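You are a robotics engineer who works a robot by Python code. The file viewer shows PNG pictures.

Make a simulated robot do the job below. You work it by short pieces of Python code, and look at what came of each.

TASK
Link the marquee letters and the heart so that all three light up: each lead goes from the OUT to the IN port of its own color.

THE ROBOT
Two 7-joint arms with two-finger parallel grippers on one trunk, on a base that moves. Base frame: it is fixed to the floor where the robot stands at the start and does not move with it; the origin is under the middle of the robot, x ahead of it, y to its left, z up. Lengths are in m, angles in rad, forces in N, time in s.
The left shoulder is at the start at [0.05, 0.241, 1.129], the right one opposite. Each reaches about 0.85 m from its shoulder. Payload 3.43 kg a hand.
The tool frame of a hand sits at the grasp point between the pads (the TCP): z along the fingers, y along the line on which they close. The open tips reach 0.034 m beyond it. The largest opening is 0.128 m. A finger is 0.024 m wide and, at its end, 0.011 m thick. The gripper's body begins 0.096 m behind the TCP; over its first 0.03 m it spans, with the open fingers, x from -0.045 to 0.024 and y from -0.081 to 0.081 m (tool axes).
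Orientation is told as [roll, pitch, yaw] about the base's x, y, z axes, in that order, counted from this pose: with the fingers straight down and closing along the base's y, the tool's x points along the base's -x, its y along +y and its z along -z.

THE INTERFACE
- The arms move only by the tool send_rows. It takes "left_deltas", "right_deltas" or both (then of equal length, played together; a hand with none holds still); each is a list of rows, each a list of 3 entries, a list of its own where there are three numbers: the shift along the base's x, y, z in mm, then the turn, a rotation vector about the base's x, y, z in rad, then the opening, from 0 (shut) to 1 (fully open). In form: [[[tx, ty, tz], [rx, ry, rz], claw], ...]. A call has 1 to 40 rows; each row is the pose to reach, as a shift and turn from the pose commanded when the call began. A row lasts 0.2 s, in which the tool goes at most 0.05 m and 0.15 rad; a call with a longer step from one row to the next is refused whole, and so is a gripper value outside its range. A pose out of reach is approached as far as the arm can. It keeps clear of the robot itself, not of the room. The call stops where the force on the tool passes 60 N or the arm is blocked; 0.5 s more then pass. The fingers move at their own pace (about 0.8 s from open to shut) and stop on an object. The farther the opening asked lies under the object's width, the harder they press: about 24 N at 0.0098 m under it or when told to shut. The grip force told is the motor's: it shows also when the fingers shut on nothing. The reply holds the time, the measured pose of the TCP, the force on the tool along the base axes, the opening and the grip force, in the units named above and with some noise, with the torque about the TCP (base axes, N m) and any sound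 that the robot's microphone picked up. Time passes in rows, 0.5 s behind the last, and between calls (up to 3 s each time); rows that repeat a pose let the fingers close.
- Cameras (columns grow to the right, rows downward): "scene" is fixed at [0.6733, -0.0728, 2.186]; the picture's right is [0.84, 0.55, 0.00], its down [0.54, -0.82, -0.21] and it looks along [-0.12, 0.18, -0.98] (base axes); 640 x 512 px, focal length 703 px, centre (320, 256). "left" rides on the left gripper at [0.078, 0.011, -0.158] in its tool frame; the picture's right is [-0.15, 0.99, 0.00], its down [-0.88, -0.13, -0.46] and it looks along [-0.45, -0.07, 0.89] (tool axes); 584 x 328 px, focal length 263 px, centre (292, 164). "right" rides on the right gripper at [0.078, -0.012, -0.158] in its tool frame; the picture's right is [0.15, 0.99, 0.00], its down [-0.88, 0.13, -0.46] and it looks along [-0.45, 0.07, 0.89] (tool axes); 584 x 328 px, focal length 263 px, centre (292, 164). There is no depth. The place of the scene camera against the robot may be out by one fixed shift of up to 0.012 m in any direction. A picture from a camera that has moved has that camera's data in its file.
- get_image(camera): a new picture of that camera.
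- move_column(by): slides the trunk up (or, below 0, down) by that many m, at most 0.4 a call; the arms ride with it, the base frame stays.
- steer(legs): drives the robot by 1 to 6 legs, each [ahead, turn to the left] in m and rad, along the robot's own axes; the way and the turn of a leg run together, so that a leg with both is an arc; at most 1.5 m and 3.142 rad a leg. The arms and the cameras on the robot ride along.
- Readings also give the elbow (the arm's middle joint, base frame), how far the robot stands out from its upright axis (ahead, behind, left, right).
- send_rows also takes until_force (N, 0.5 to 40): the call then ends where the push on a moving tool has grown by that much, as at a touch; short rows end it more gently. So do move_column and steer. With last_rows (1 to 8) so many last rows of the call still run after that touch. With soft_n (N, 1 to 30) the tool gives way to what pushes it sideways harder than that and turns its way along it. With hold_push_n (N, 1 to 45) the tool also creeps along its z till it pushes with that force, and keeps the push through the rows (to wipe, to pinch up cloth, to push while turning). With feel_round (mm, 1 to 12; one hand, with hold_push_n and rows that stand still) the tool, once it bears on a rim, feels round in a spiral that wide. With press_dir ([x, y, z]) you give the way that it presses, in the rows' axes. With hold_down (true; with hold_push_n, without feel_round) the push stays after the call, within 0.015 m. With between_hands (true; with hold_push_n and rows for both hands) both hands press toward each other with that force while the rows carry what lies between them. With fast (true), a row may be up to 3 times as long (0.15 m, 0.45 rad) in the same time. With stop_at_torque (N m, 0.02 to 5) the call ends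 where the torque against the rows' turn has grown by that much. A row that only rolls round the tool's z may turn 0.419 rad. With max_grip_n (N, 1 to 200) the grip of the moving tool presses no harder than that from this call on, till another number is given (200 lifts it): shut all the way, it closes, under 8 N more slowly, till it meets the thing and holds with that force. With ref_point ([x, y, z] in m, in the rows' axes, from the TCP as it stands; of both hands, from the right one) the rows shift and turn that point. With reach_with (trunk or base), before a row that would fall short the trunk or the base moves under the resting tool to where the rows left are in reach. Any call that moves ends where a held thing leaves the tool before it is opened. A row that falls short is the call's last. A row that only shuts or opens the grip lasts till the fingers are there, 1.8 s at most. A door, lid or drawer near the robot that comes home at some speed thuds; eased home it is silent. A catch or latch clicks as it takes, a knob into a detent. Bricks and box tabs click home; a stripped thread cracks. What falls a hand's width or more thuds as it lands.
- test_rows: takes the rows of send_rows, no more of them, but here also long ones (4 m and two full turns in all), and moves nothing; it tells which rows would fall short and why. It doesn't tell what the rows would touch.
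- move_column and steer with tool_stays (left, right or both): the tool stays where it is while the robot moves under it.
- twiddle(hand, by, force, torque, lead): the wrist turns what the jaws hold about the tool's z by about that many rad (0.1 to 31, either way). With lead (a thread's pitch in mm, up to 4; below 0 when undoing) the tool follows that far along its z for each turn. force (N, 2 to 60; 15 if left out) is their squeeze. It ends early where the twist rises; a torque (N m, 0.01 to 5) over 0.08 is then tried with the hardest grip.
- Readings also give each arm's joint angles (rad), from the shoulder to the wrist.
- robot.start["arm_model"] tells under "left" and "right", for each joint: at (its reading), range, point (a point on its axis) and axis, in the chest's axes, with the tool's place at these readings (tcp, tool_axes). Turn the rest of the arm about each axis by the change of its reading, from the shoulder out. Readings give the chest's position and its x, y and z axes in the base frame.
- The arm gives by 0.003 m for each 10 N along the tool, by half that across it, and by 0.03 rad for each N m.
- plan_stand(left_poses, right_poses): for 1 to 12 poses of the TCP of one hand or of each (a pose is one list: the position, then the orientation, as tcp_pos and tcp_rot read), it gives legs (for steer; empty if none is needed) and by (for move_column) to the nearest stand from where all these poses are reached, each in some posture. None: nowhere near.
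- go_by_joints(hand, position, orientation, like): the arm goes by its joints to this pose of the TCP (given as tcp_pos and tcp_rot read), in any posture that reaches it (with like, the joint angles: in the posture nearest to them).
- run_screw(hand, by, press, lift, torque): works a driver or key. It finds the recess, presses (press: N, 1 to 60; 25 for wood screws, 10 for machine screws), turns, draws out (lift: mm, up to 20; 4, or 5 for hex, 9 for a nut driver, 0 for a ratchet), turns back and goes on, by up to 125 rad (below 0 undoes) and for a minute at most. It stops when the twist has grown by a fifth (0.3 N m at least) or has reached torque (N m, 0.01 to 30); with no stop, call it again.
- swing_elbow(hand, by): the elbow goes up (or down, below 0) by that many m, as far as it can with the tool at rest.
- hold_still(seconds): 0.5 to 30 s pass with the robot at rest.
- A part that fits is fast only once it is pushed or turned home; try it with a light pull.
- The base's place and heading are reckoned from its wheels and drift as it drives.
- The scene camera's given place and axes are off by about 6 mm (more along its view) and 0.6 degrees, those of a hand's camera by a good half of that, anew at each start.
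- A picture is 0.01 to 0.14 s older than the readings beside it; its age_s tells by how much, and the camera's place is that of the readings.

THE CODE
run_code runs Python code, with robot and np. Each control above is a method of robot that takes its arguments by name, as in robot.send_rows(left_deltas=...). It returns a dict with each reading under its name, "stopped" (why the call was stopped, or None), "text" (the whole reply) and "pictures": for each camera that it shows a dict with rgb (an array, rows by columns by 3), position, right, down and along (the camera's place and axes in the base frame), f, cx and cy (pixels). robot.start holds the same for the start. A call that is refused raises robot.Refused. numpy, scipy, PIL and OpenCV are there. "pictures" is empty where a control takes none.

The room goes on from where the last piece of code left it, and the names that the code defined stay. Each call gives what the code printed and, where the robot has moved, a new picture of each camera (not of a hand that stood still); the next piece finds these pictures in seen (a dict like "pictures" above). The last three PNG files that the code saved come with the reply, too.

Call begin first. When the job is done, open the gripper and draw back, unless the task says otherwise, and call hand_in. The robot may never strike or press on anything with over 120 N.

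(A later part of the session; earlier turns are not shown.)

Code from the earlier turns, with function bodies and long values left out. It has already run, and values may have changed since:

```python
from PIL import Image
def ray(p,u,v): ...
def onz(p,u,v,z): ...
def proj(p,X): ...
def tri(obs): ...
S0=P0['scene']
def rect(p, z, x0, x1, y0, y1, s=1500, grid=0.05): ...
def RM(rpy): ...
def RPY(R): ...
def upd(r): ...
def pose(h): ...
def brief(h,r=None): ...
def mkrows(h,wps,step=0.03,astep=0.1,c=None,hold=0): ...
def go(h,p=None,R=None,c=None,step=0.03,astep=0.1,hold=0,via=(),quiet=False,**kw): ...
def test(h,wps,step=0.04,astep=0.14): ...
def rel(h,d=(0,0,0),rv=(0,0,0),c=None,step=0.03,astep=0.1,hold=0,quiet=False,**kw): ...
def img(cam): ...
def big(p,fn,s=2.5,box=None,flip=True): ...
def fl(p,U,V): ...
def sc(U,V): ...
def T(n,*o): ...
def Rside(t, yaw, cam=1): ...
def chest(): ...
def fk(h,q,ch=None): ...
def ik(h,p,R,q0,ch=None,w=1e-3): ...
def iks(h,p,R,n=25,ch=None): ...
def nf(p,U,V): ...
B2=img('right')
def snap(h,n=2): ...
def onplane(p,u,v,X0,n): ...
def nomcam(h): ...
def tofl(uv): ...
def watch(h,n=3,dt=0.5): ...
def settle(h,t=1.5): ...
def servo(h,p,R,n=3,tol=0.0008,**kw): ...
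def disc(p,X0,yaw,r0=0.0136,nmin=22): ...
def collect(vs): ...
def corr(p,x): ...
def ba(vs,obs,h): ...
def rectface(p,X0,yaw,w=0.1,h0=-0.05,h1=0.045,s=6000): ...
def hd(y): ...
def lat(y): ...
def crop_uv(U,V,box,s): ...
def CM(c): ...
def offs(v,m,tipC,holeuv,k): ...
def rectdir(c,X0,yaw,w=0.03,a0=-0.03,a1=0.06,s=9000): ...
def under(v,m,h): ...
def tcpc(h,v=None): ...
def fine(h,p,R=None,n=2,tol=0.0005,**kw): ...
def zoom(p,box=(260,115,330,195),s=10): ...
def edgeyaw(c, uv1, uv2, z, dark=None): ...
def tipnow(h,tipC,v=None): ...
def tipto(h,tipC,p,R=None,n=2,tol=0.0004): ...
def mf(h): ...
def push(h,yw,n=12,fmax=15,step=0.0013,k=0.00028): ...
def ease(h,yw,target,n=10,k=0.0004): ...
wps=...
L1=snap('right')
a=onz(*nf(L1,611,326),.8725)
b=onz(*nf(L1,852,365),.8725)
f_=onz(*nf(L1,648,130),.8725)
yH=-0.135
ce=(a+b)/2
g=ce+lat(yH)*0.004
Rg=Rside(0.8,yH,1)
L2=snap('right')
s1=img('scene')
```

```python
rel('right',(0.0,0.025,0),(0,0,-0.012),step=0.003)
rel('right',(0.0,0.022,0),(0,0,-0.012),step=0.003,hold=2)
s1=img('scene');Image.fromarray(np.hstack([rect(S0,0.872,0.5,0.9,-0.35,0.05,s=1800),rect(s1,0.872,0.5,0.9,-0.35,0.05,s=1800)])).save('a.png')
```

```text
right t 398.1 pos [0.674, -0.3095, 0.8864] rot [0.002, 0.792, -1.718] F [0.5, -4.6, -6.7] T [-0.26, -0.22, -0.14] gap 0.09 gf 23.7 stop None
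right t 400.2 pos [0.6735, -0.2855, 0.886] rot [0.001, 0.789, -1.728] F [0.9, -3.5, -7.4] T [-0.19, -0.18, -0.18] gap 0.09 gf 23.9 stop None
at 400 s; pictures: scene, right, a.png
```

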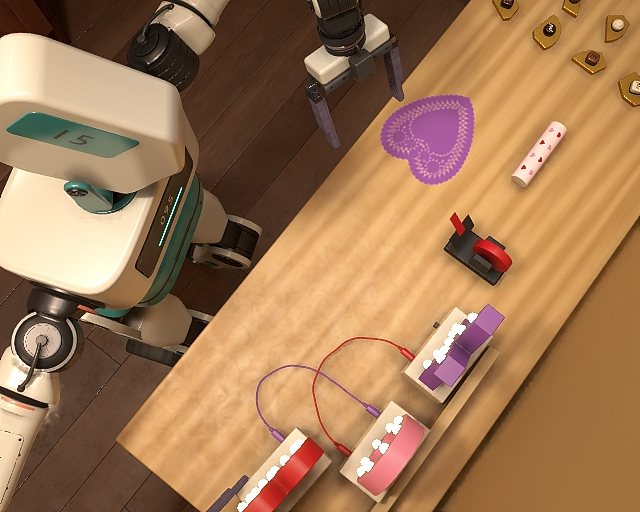

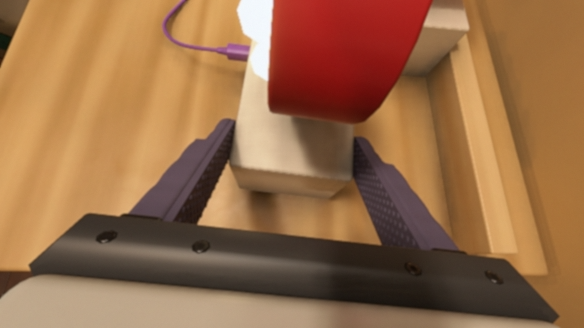

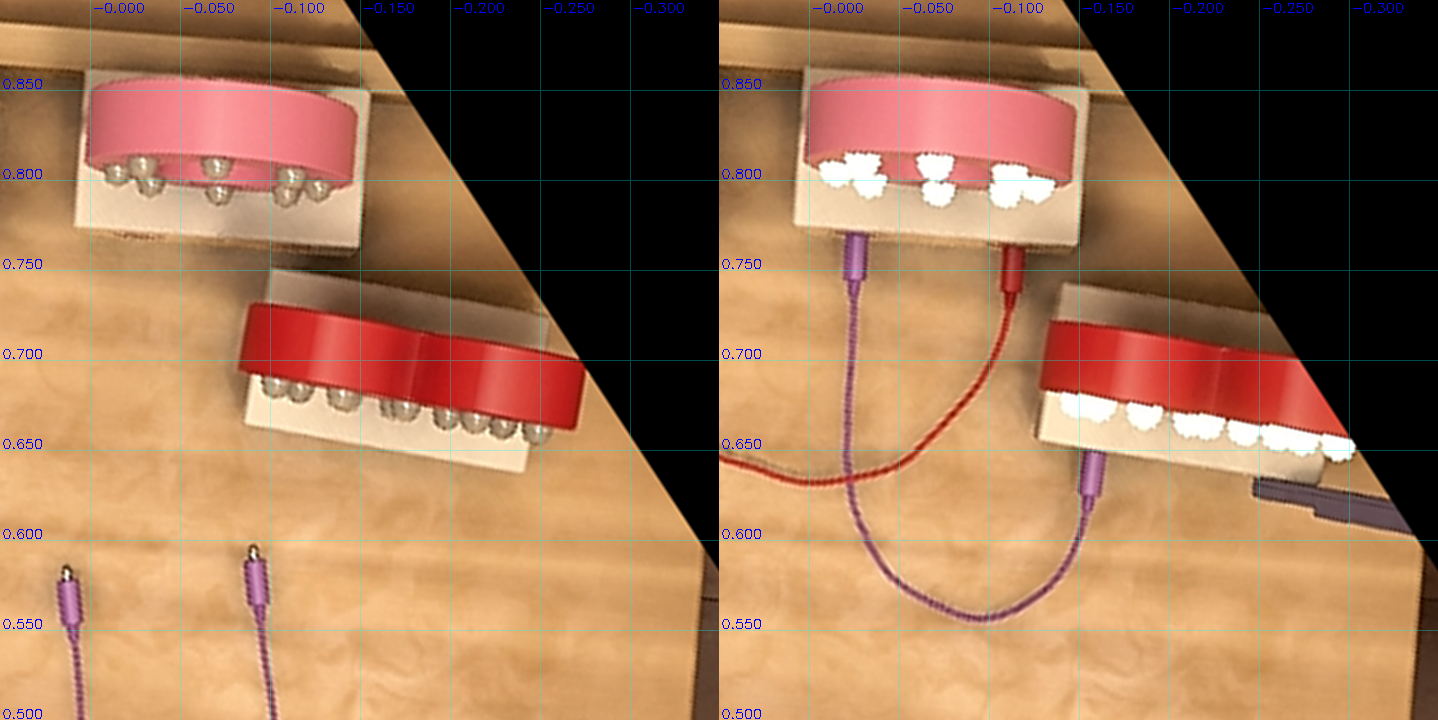

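```python
rel('right',(0.002,0.008,0),step=0.002,hold=1)
rel('right',(0,-0.002,-0.003),hold=3);print(mf('right'))
rel('right',c=1.0,hold=4,max_grip_n=200)
rel('right',(-0.012,-0.075,0.035),step=0.01)
rel('right',(-0.015,-0.05,0.03),step=0.015)
M1=snap('right');big(M1,'b.png',flip=False)
s1=img('scene');Image.fromarray(np.hstack([rect(S0,0.872,0.5,0.9,-0.35,0.05,s=1800),rect(s1,0.872,0.5,0.9,-0.35,0.05,s=1800)])).save('a.png')
```

```text
right t 401.5 pos [0.6735, -0.278, 0.8856] rot [0.0, 0.789, -1.733] F [-0.5, -6.4, -4.8] T [-0.16, 0.09, 0.11] gap 0.09 gf 23.8 stop None
right t 402.4 pos [0.6735, -0.2781, 0.8855] rot [0.0, 0.792, -1.731] F [-1.8, -3.2, 0.4] T [-0.33, 0.18, -0.04] gap 0.09 gf 23.5 stop None
[-0.56 -3.42  0.04]
right t 404.0 pos [0.6739, -0.2784, 0.8855] rot [-0.001, 0.794, -1.732] F [0.6, -0.7, 1.0] T [-0.01, 0.01, -0.02] gap 0.1277 gf 0.1 stop None
right t 406.2 pos [0.6625, -0.3528, 0.9215] rot [-0.001, 0.798, -1.733] F [-0.3, -0.7, 0.0] T [-0.01, -0.04, 0.02] gap 0.1277 gf 0.1 stop None
right t 407.7 pos [0.6498, -0.4017, 0.9527] rot [-0.002, 0.797, -1.73] F [-0.7, -0.5, 0.8] T [-0.02, -0.03, -0.02] gap 0.1277 gf 0.1 stop None
at 409 s; pictures: scene, right, b.png, a.png
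```

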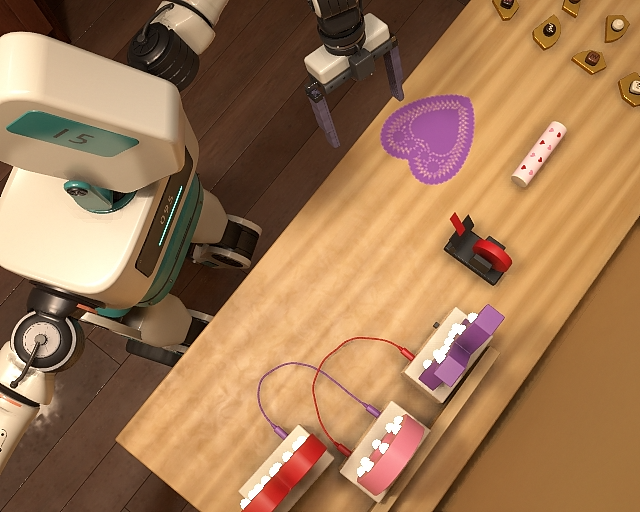

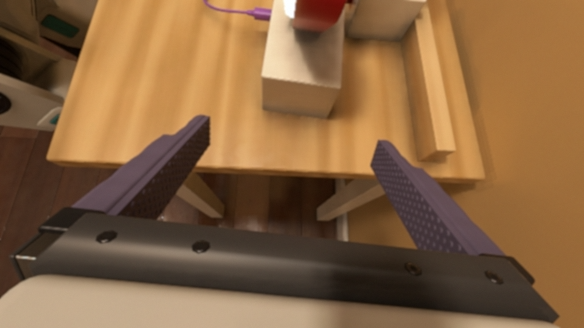

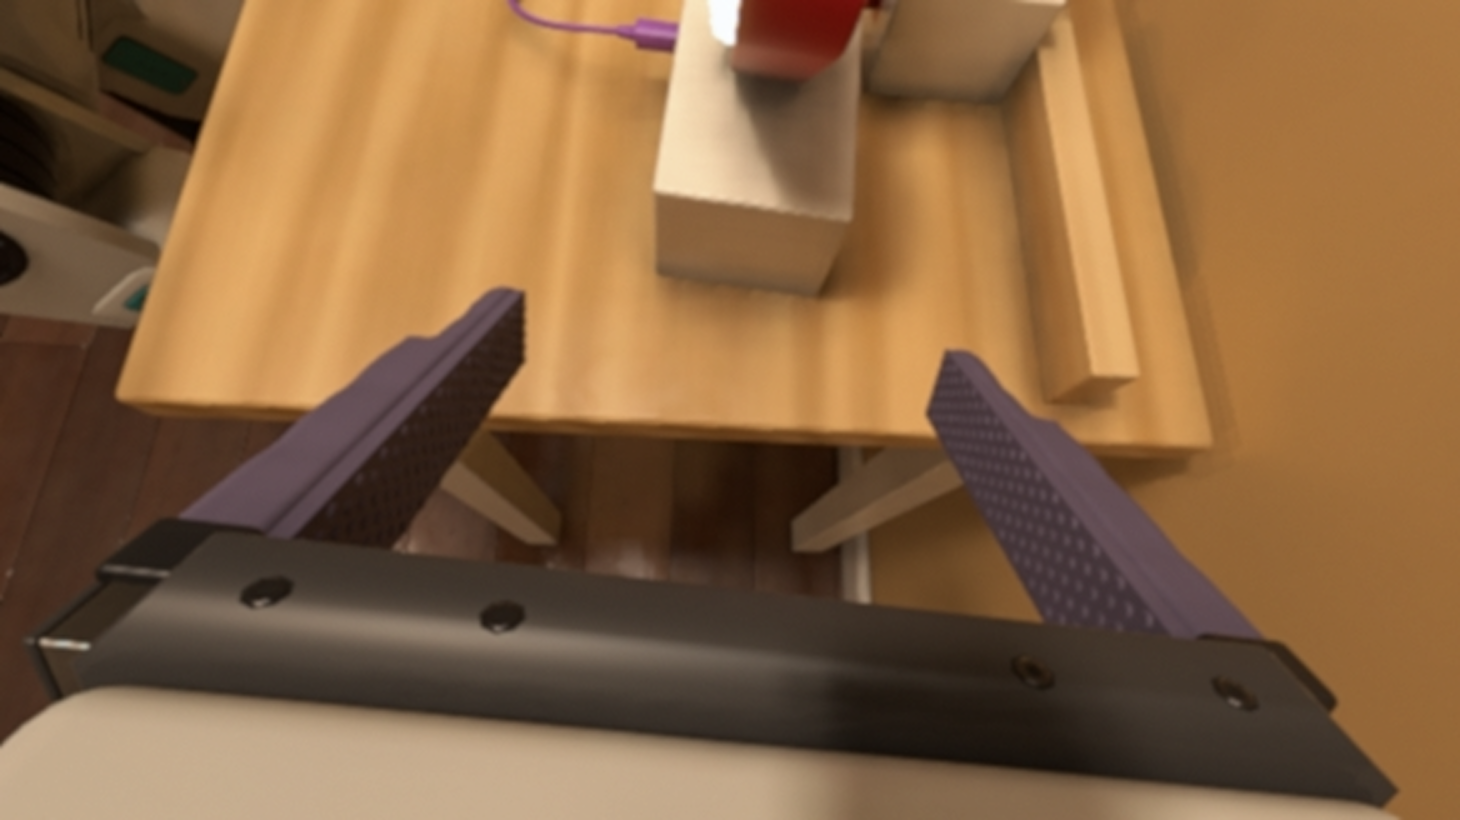

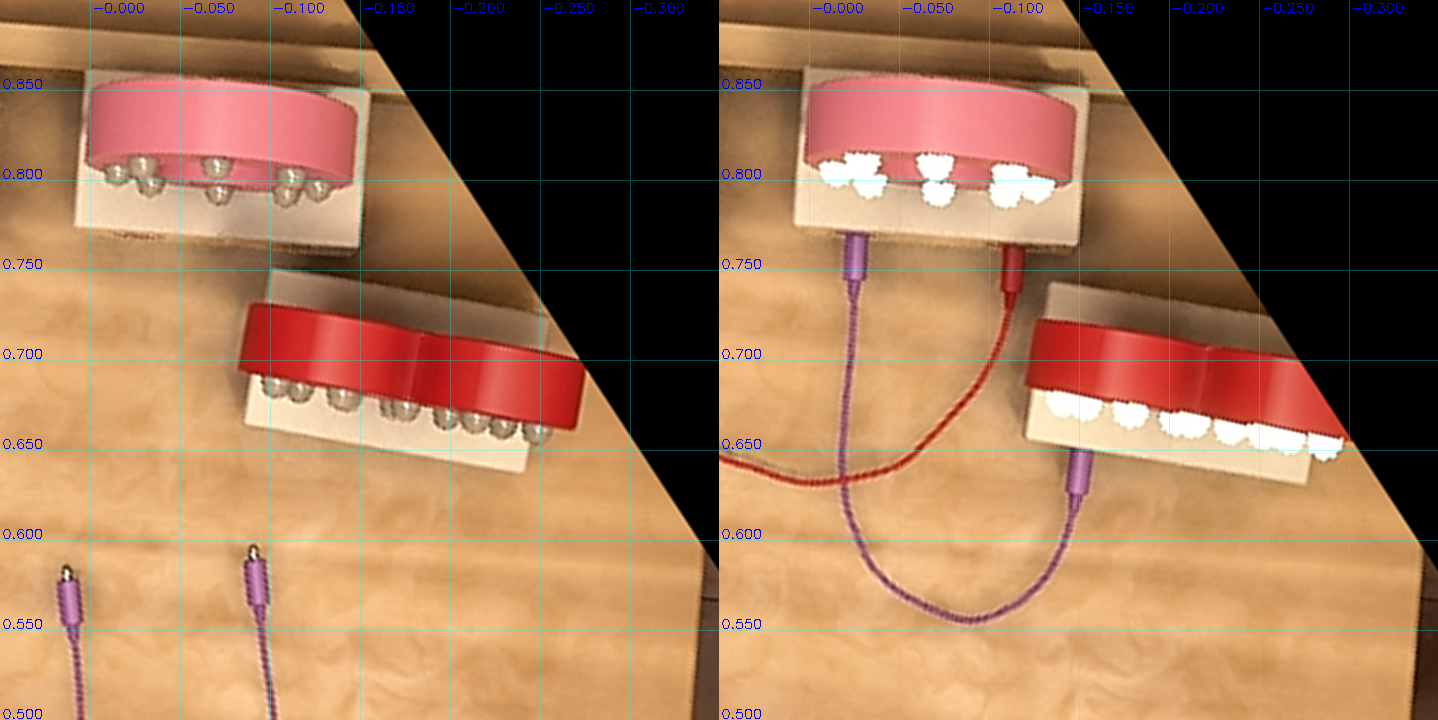

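```python
go('right',[0.56,-0.44,1.1],Rside(0.6,-0.2,1),step=0.025)
wl=[([0.56,0.12,1.0],[0,-0.65,-0.55])]
r=test('left',wl)
if 'every row' in r['text']: go('left',*wl[0])
r=upd(robot.hold_still(seconds=10));brief('left')
N1=snap('left');big(N1,'b.png')
go('left',[0.47,0.33,1.12],[0,-0.4,-0.4])
s1=img('scene');Image.fromarray(np.hstack([S0['rgb'],s1['rgb']])).save('a.png')
def doily(p):
    a=p['rgb'][80:200,370:490].astype(int);m=(a[...,2]>a[...,1]+25);v,u=np.nonzero(m);return onz(p,370+u.mean(),80+v.mean(),0.802)
print('doily shift',doily(s1)-doily(S0))
```

```text
right t 410.7 pos [0.5588, -0.4411, 1.0966] rot [-0.004, 0.601, -1.772] F [0.3, -0.3, -0.1] T [0.0, 0.04, 0.01] gap 0.1277 gf 0.0 stop None
every row is in reach
left t 413.1 pos [0.5647, 0.1175, 0.9992] rot [0.003, -0.649, -0.555] F [-1.1, 0.4, 0.3] T [0.01, 0.0, 0.0] gap 0.1275 gf 0.1 stop None
left t 423.1 pos [0.5645, 0.1176, 0.9991] rot [0.003, -0.649, -0.555] F [-0.2, 0.5, 0.2] T [0.01, 0.0, 0.02] gap 0.1275 gf 0.0 stop None
left t 426.3 pos [0.4661, 0.3306, 1.124] rot [-0.005, -0.402, -0.396] F [0.2, 0.1, 0.5] T [0.01, 0.02, 0.03] gap 0.1275 gf 0.1 stop None
doily shift [-0.0052 -0.002   0.    ]
at 426 s; pictures: scene, right, left, b.png, a.png
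```

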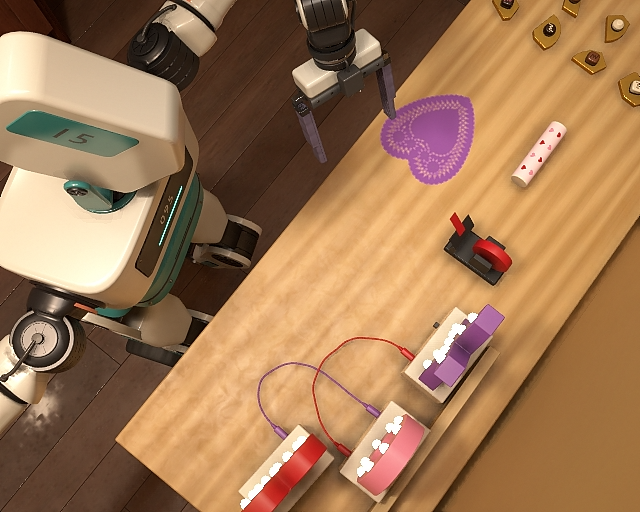

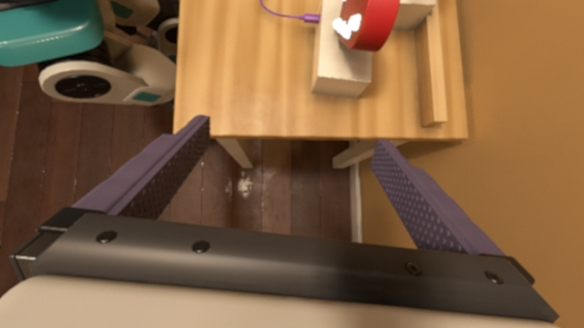

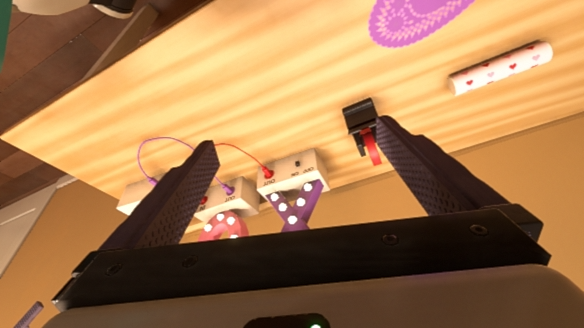

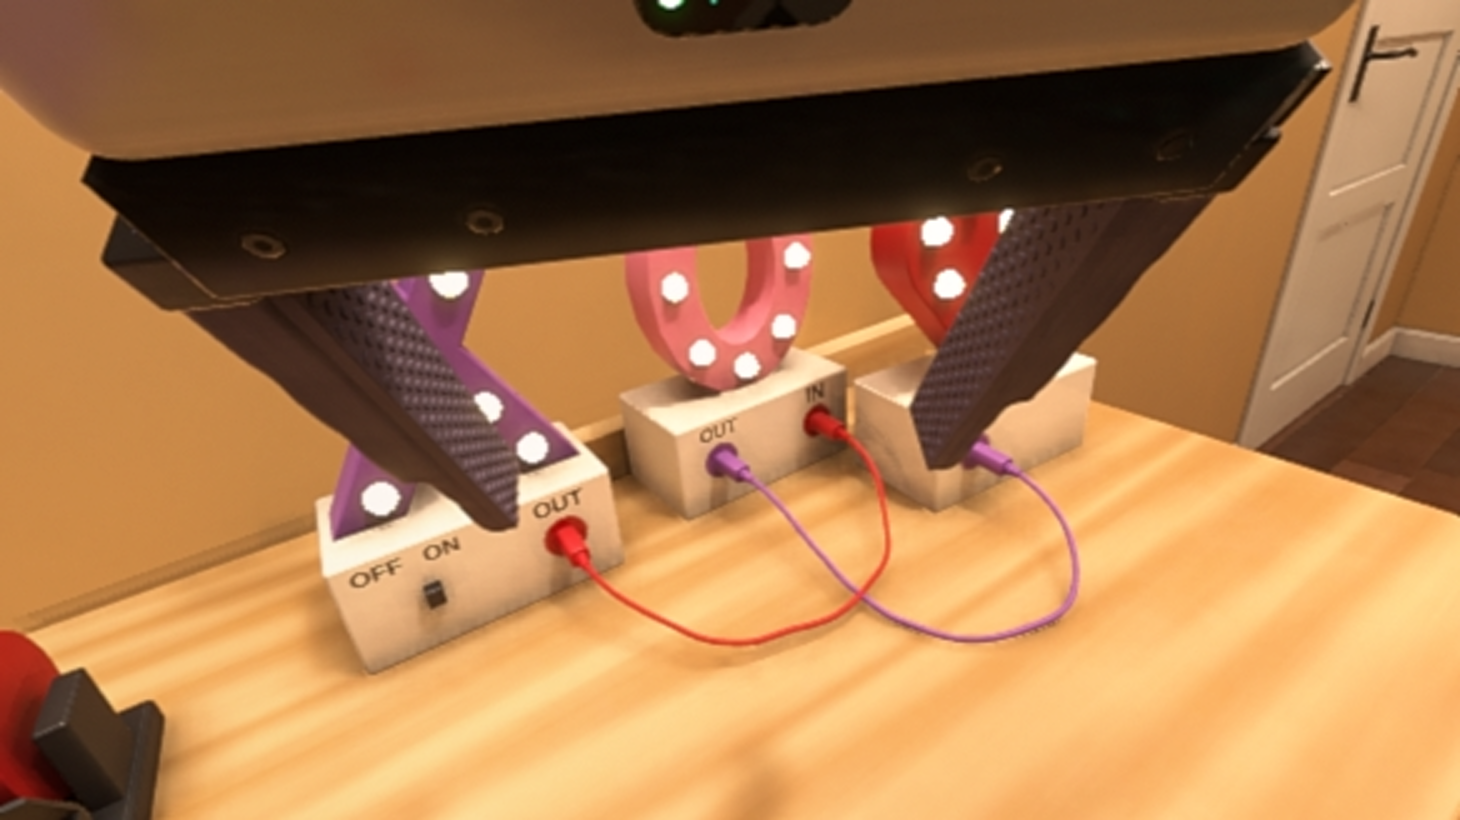

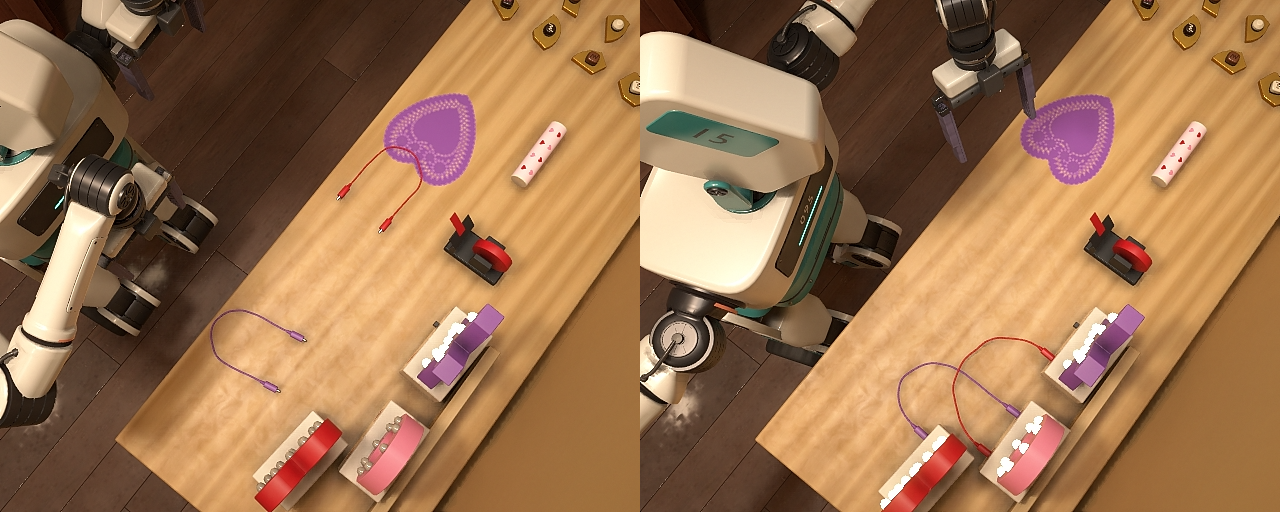

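Request:
hand_in()

```text
Handed in.
```

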